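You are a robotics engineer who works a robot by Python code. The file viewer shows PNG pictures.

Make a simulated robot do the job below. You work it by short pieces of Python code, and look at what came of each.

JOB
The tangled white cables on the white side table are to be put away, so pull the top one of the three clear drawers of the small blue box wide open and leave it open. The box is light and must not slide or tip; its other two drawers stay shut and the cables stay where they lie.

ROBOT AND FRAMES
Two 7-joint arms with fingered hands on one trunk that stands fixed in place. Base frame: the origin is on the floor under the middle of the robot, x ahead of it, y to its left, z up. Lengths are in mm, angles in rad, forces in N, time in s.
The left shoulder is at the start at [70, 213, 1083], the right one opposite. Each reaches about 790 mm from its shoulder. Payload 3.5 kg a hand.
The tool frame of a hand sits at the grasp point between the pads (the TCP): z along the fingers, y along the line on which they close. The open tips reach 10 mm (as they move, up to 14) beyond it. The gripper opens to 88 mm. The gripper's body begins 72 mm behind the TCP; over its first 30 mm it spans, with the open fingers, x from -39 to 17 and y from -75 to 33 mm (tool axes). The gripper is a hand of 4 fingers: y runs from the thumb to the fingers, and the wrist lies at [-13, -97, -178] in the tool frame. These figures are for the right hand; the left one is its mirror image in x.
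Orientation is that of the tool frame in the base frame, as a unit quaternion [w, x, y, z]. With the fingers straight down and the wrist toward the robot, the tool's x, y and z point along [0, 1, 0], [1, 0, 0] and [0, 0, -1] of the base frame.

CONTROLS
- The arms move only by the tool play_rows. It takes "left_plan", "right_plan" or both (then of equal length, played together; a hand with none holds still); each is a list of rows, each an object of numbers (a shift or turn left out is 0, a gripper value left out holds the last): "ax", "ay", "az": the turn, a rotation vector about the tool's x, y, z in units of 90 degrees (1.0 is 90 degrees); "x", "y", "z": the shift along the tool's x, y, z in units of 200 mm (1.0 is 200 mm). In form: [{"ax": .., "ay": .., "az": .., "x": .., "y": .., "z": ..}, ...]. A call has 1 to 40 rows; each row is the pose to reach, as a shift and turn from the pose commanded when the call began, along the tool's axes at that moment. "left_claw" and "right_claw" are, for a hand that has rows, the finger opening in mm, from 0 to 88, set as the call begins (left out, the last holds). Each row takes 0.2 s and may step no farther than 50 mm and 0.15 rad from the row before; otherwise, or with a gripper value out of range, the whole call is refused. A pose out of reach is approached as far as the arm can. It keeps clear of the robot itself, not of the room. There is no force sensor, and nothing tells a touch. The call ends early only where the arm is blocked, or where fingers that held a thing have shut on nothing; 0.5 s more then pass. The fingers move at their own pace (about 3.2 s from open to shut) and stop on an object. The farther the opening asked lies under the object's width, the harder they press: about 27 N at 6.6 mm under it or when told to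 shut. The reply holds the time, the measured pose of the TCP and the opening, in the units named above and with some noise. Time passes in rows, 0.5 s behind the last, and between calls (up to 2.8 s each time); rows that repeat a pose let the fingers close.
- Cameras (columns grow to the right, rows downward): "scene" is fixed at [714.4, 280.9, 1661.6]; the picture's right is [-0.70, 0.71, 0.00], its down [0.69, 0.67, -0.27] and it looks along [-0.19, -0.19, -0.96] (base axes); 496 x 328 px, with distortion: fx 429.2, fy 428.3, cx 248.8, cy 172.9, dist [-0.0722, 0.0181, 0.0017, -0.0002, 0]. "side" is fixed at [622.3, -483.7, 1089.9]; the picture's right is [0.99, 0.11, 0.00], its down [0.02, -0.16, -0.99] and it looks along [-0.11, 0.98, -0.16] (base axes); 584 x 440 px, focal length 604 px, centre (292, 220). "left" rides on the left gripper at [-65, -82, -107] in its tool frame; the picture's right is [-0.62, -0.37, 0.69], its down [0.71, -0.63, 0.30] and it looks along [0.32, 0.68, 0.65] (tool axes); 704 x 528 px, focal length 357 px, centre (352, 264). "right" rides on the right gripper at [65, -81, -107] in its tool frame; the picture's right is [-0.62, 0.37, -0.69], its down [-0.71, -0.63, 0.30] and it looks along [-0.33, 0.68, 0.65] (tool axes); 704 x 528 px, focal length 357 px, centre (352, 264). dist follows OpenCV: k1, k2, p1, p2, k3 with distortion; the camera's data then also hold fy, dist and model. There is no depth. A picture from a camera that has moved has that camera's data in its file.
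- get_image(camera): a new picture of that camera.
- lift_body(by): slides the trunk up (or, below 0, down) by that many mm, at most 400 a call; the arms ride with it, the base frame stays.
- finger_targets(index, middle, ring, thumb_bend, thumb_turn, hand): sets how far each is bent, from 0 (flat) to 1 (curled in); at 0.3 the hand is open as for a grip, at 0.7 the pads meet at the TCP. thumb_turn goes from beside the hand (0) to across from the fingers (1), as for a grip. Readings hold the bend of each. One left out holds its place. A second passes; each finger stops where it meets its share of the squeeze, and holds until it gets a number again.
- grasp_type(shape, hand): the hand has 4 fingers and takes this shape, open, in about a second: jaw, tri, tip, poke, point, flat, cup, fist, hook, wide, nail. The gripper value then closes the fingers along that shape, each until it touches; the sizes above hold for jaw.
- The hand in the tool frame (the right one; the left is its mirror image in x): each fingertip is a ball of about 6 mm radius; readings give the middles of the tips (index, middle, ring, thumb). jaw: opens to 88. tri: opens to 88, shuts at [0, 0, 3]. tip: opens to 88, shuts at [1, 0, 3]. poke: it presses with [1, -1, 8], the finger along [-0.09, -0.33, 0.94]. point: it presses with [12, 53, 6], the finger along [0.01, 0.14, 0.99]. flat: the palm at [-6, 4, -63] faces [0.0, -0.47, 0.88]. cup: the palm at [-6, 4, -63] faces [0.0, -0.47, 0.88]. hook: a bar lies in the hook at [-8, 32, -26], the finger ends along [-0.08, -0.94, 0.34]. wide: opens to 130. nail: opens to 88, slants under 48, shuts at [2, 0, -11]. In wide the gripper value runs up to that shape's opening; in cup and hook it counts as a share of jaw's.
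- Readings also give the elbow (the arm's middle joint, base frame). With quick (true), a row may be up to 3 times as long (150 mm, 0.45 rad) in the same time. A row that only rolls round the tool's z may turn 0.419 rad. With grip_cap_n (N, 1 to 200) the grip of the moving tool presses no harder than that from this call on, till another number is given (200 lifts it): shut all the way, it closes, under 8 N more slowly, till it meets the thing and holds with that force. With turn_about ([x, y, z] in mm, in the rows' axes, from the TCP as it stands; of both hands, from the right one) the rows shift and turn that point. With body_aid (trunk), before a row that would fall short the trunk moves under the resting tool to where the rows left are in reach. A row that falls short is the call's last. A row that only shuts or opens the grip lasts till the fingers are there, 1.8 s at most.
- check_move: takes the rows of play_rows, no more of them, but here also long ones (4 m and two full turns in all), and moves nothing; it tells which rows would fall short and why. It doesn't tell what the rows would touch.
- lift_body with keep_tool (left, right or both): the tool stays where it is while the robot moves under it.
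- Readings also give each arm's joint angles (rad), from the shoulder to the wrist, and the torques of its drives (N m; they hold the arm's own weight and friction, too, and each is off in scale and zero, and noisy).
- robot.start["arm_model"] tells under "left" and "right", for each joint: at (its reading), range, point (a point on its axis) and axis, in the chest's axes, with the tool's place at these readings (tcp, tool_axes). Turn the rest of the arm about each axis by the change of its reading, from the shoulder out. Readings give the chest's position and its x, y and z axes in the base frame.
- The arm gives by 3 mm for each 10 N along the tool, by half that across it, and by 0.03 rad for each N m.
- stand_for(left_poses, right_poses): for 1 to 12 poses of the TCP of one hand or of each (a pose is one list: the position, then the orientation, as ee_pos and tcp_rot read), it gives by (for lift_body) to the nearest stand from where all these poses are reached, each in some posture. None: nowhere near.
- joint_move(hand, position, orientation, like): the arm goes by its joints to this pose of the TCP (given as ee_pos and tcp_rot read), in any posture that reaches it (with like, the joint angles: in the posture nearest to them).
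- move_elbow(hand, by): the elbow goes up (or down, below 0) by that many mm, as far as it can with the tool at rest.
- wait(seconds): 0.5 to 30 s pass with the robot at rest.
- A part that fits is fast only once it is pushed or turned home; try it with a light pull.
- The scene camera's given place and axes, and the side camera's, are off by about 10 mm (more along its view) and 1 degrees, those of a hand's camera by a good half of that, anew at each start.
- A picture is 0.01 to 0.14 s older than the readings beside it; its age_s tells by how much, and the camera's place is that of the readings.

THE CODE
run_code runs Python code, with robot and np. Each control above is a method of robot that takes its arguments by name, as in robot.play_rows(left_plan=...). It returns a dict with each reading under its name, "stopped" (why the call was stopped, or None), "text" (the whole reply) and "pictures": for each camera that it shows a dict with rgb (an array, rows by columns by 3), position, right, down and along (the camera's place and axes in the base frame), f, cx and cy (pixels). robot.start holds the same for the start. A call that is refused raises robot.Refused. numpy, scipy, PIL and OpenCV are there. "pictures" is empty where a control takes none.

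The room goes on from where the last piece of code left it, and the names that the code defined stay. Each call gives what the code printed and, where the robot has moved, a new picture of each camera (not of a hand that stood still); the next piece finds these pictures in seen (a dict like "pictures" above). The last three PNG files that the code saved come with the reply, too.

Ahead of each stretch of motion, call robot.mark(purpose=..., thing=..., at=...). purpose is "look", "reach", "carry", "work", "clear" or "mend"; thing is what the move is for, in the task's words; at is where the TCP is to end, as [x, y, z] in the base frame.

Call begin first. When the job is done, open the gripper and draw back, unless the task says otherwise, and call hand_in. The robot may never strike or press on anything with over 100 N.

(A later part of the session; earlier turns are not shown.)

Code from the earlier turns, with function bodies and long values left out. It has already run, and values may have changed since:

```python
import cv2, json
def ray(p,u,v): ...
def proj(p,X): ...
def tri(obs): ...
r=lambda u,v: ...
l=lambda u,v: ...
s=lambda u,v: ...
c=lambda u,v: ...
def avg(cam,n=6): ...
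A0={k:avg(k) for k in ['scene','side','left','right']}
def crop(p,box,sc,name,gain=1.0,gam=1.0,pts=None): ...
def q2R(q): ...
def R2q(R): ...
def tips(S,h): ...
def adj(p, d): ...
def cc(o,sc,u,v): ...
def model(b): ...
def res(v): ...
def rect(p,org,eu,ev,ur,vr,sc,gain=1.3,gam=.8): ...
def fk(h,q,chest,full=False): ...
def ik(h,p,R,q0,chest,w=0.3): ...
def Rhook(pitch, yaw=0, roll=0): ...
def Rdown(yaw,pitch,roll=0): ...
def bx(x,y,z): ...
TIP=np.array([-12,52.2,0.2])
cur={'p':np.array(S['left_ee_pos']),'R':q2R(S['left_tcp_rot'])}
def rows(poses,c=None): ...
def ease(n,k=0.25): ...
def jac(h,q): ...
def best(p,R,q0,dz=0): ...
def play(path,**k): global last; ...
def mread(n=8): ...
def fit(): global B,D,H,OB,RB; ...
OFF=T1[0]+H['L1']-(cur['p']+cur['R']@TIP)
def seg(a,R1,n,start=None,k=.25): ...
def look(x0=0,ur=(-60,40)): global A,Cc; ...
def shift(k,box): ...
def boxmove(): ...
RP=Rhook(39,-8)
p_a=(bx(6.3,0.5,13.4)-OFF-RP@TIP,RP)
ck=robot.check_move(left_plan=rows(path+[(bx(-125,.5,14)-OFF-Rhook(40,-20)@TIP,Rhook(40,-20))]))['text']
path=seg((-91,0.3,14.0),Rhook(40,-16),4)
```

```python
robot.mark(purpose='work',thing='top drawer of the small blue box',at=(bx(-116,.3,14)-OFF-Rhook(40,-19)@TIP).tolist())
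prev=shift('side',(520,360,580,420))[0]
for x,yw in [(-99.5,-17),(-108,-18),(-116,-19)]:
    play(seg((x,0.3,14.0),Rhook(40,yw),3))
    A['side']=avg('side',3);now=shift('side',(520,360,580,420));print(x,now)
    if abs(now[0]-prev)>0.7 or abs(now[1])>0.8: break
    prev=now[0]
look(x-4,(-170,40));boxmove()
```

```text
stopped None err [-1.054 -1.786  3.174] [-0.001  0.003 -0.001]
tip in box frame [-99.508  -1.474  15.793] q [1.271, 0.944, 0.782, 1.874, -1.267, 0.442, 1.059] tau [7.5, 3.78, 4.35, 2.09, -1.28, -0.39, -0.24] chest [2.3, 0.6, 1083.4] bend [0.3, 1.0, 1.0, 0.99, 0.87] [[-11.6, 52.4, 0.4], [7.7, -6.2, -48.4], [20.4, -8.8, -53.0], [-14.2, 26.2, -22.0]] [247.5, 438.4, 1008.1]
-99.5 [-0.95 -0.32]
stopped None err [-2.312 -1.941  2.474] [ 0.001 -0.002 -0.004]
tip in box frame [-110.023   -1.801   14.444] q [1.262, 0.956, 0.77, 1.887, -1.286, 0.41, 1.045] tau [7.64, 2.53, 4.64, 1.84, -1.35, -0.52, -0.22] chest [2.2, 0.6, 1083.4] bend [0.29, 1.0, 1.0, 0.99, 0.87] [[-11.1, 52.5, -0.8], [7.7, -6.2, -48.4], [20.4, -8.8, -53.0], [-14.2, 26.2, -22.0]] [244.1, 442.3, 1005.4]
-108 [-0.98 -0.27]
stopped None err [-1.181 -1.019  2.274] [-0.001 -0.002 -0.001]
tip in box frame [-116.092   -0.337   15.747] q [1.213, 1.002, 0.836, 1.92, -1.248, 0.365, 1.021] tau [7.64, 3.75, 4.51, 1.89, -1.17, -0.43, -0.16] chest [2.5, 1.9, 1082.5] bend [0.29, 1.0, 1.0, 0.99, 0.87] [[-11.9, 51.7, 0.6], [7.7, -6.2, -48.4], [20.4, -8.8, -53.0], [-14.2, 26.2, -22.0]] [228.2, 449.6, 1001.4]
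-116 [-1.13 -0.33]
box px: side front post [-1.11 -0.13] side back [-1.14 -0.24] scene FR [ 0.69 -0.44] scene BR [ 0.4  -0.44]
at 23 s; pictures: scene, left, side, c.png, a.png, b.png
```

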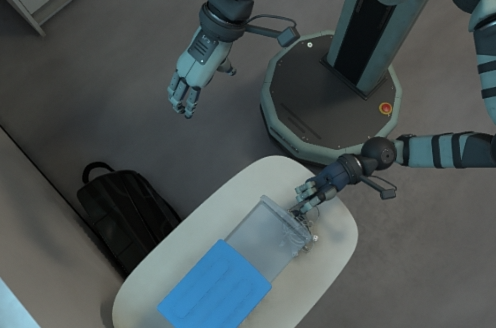

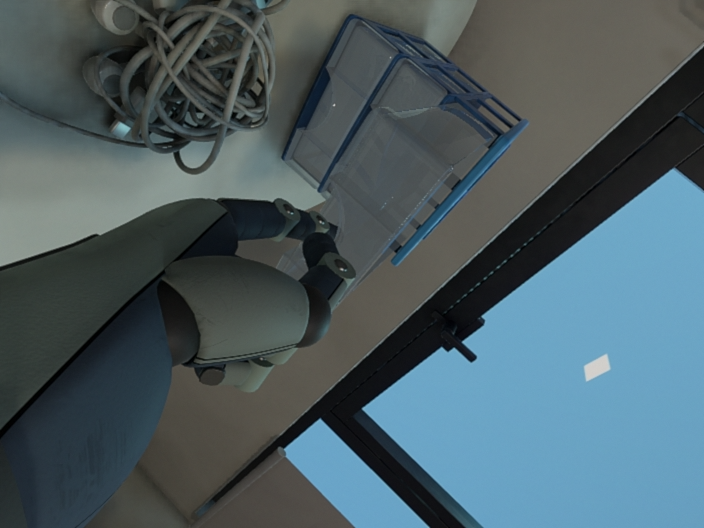

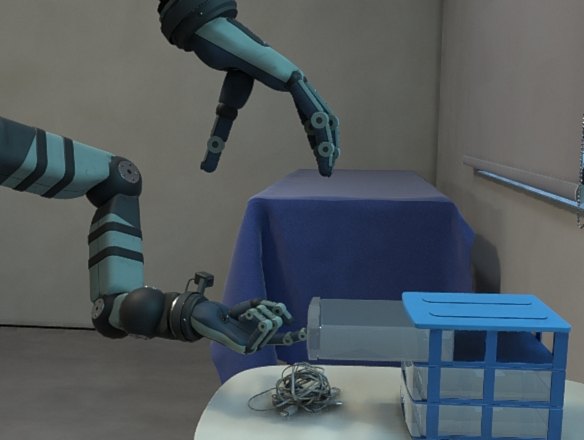

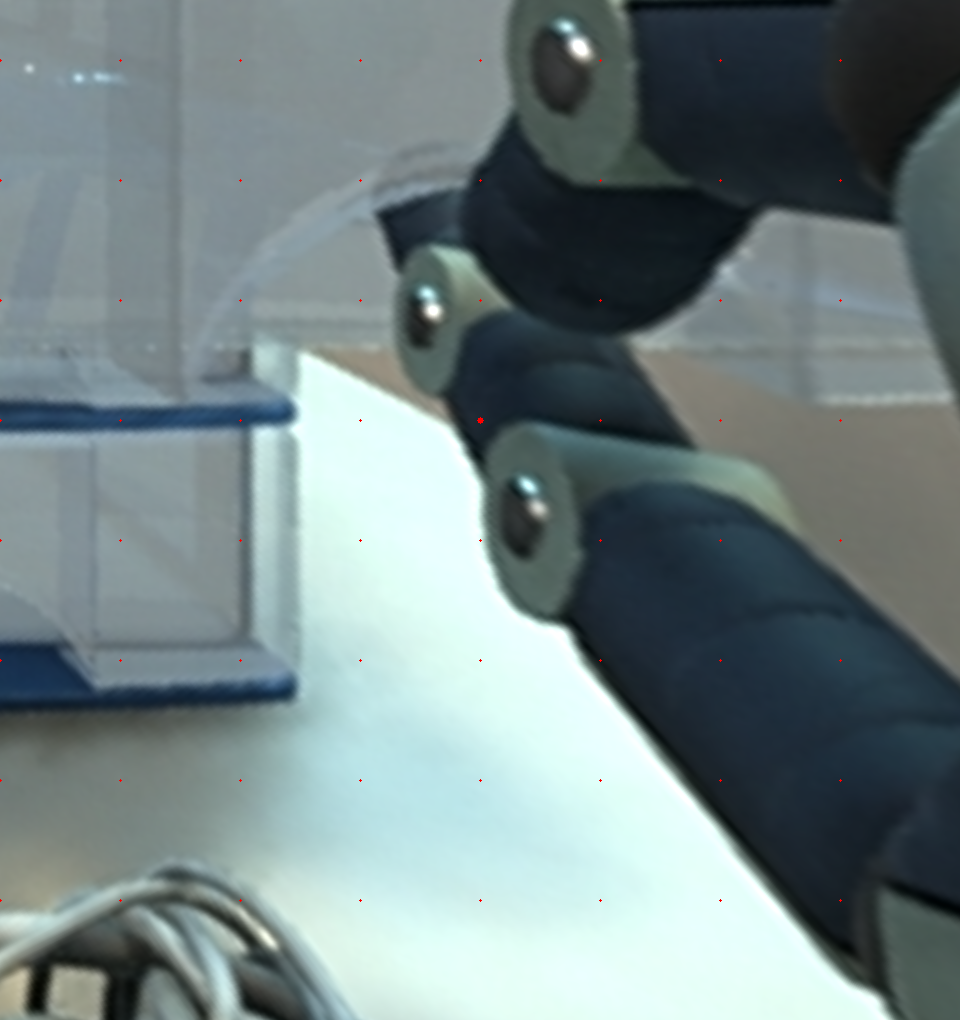

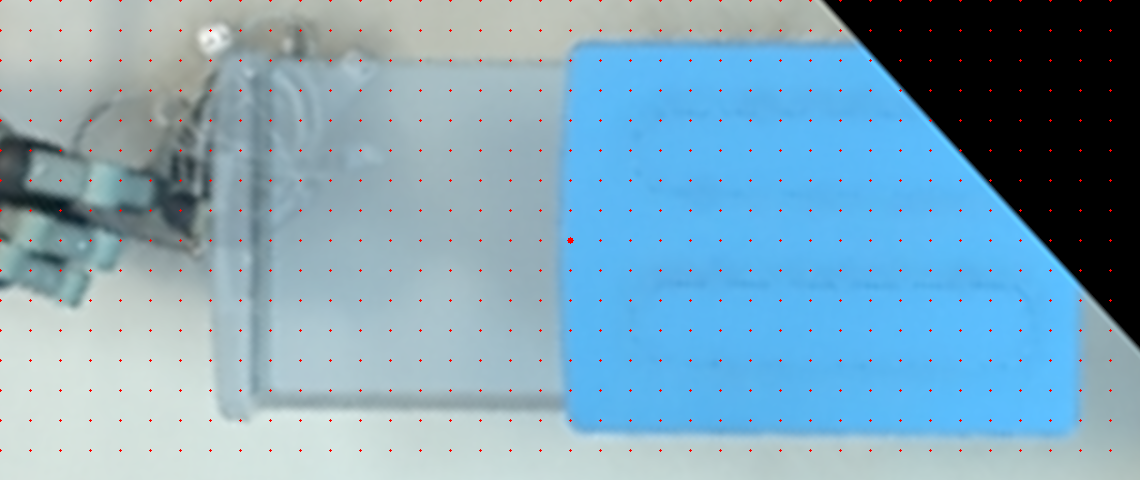

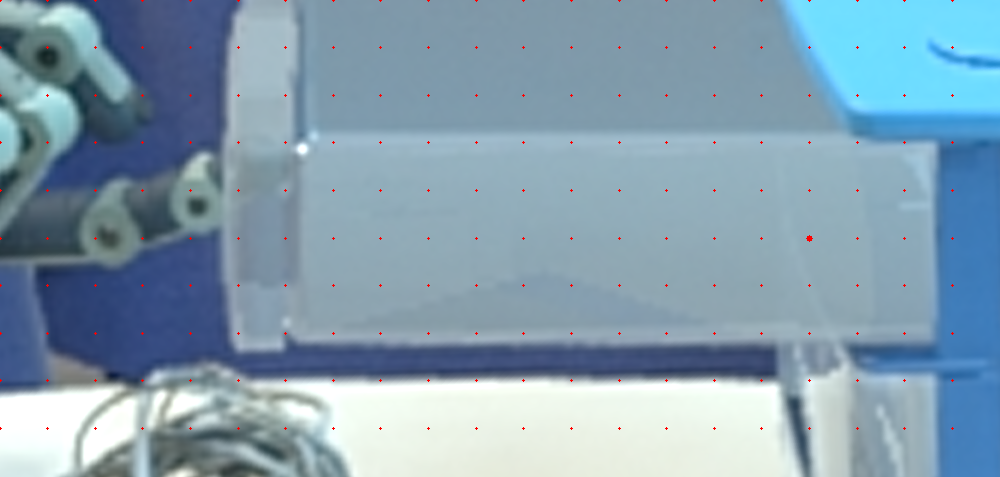

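```python
from scipy.interpolate import PchipInterpolator
pa=seg((-120,0.3,13.8),Rhook(40,-19),2)
K=np.array([[-120,.3,13.8,40],[-120.8,.3,10.5,39.5],[-125,.6,7,38.5],[-136,2,6,37],[-150,8,15,34],[-170,28,65,26],[-183,47,118,19],[-185,50,128,18]])
f_=PchipInterpolator([0,1.5,3,5,7,10.5,14,16],K)
pb=[]
for i in range(1,17):
    a=f_(i);R=Rhook(a[3],-19);pb.append((bx(*a[:3])-OFF-R@TIP,R))
ck=robot.check_move(left_plan=rows(pa+pb))['text'];print(ck)
if ck.startswith('every row'):
    robot.mark(purpose='work',thing='top drawer of the small blue box',at=pa[-1][0].tolist())
    play(pa)
    A['side']=avg('side',3);print(shift('side',(520,360,580,420)))
    robot.mark(purpose='clear',thing='top drawer of the small blue box',at=pb[-1][0].tolist())
    play(pb)
    look(-124,(-200,230));boxmove()
    crop(A['side'],(230,270,584,440),3.2,'c.png',1.3,.85)
```

```text
every row is in reach
left fingertips at the last pose, as now bent (base frame): [[500.0, 287.0, 957.0], [433.0, 286.0, 997.0], [424.0, 275.0, 998.0], [473.0, 298.0, 975.0]]
stopped None err [-0.984 -0.547  2.974] [-0.001 -0.002 -0.001]
tip in box frame [-120.007   -0.675   14.532] q [1.208, 1.007, 0.831, 1.934, -1.262, 0.361, 1.004] tau [6.97, 3.77, 4.45, 2.38, -1.18, -0.49, -0.19] chest [2.6, 1.9, 1082.5] bend [0.29, 1.0, 1.0, 0.99, 0.87] [[-11.1, 53.1, -0.4], [7.7, -6.2, -48.4], [20.4, -8.8, -53.0], [-14.2, 26.2, -22.0]] [227.1, 450.5, 1002.1]
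[-1.13 -0.26]
stopped None err [ 0.132 -2.35   2.749] [-0.002  0.001 -0.001]
tip in box frame [-184.486   47.268  128.438] q [1.969, 1.712, 1.154, 2.487, 0.377, 0.487, 1.691] tau [3.7, -3.14, 5.76, 0.9, -1.16, 0.05, -0.12] chest [2.6, 1.1, 1082.1] bend [0.29, 1.0, 1.0, 0.99, 0.87] [[-11.1, 53.1, -0.4], [7.7, -6.2, -48.4], [20.4, -8.8, -53.0], [-14.2, 26.2, -22.0]] [59.8, 512.3, 1062.8]
box px: side front post [-1.05 -0.09] side back [-1.13 -0.22] scene FR [ 0.64 -0.49] scene BR [ 0.37 -0.48]
at 27 s; pictures: scene, left, side, a.png, b.png, c.png
```

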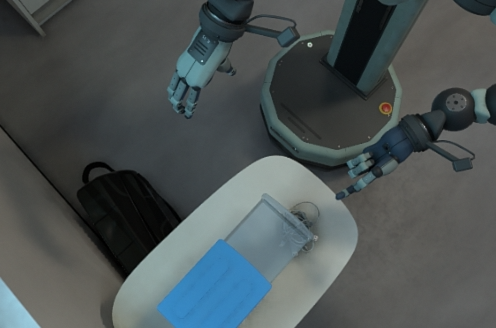

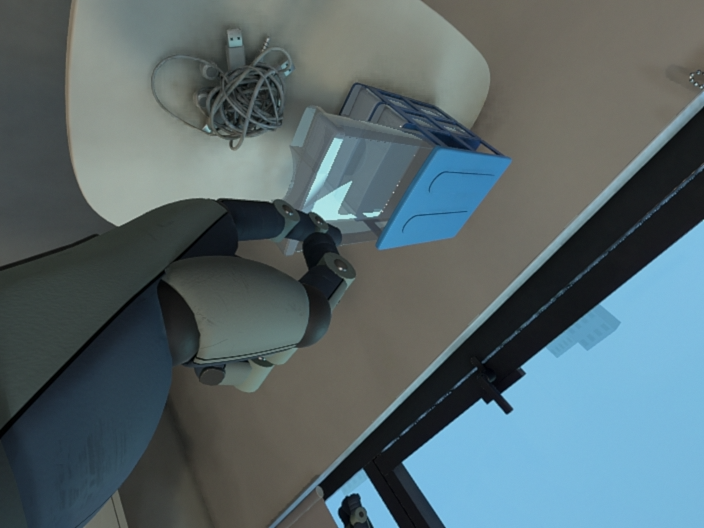

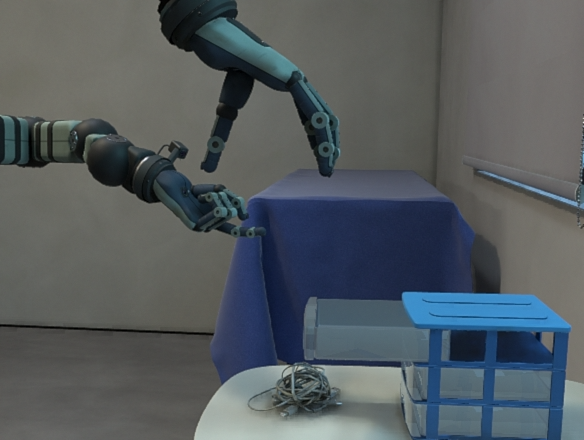

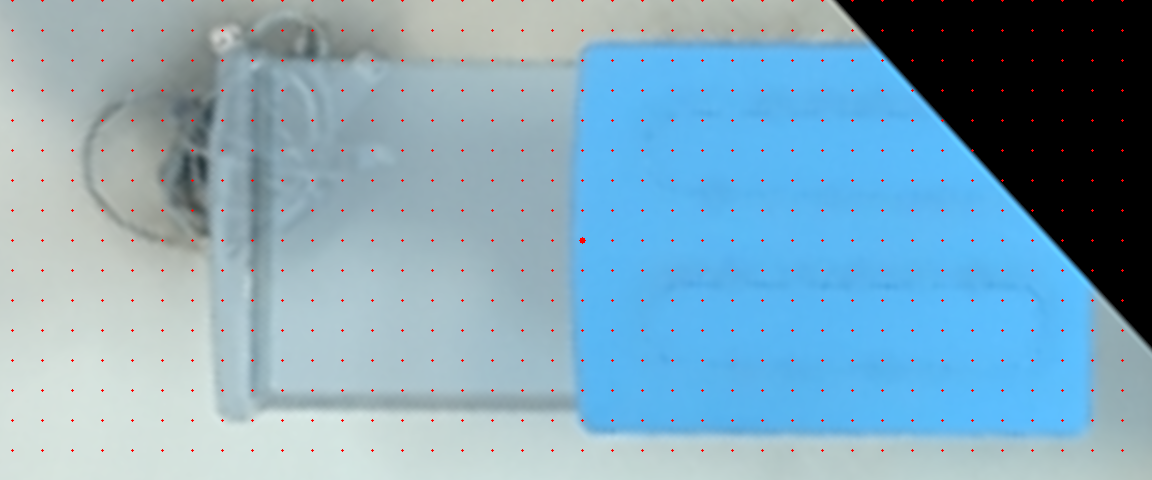

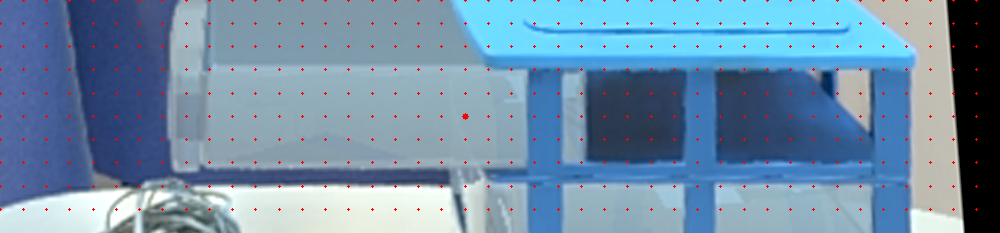

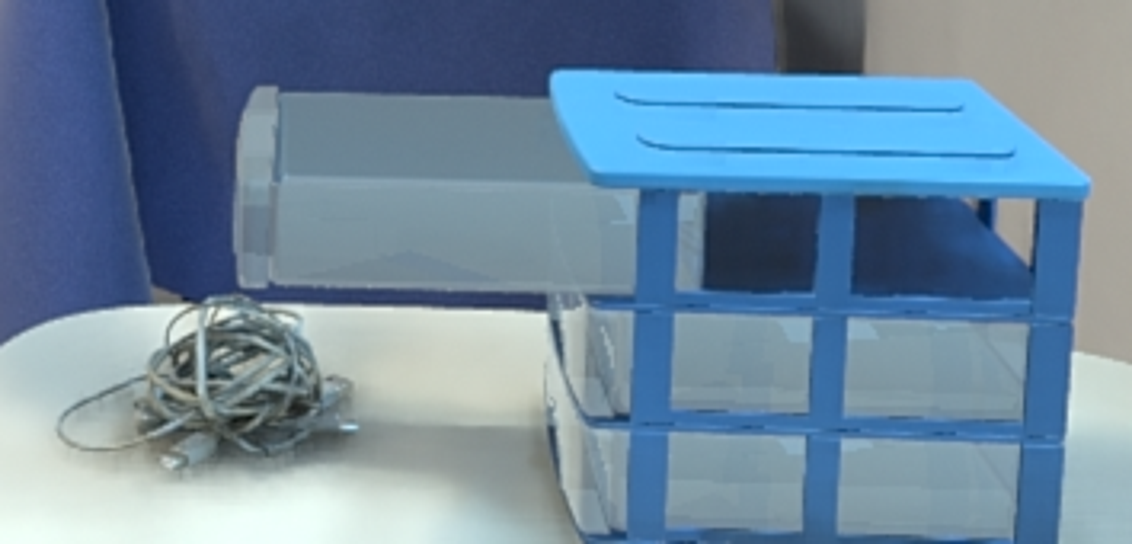

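```python
robot.mark(purpose='clear',thing='top drawer of the small blue box',at=cur['p'].tolist())
g=robot.grasp_type(shape='jaw',hand='left');print(g['stopped'],g['left_grip_width'])
A={k:avg(k,3) for k in ['scene','side']};boxmove()
def gs(p,b): return np.asarray(p['rgb'],np.float32).mean(2)[b[1]:b[3],b[0]:b[2]].copy()
b=(240,370,350,425)
print('cable shift px',cv2.findTransformECC(gs(A0['side'],b),gs(A['side'],b),np.eye(2,3,dtype=np.float32),cv2.MOTION_TRANSLATION,(3,100,1e-6),None,3)[1][:,2])
```

```text
None 82.4
box px: side front post [-1.05 -0.09] side back [-1.14 -0.21] scene FR [ 0.66 -0.48] scene BR [ 0.38 -0.48]
cable shift px [-0.116  0.083]
at 28 s; pictures: scene, side
```

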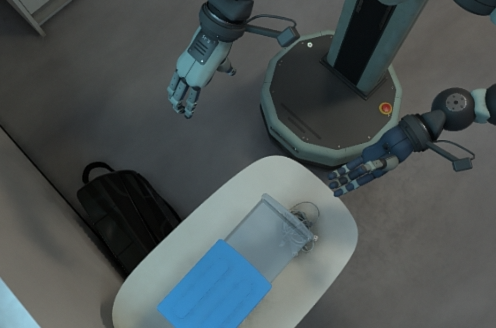

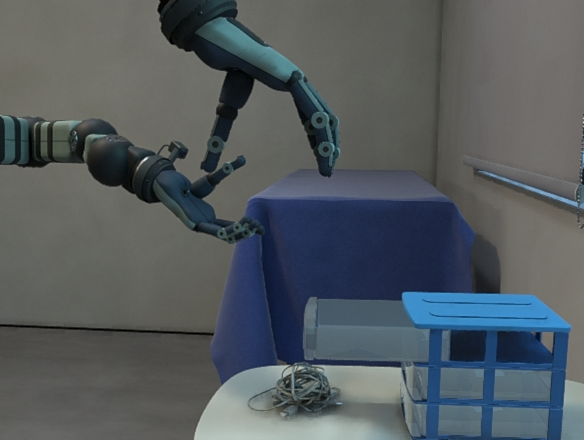

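Request:
hand_in()

```text
Handed in.
```

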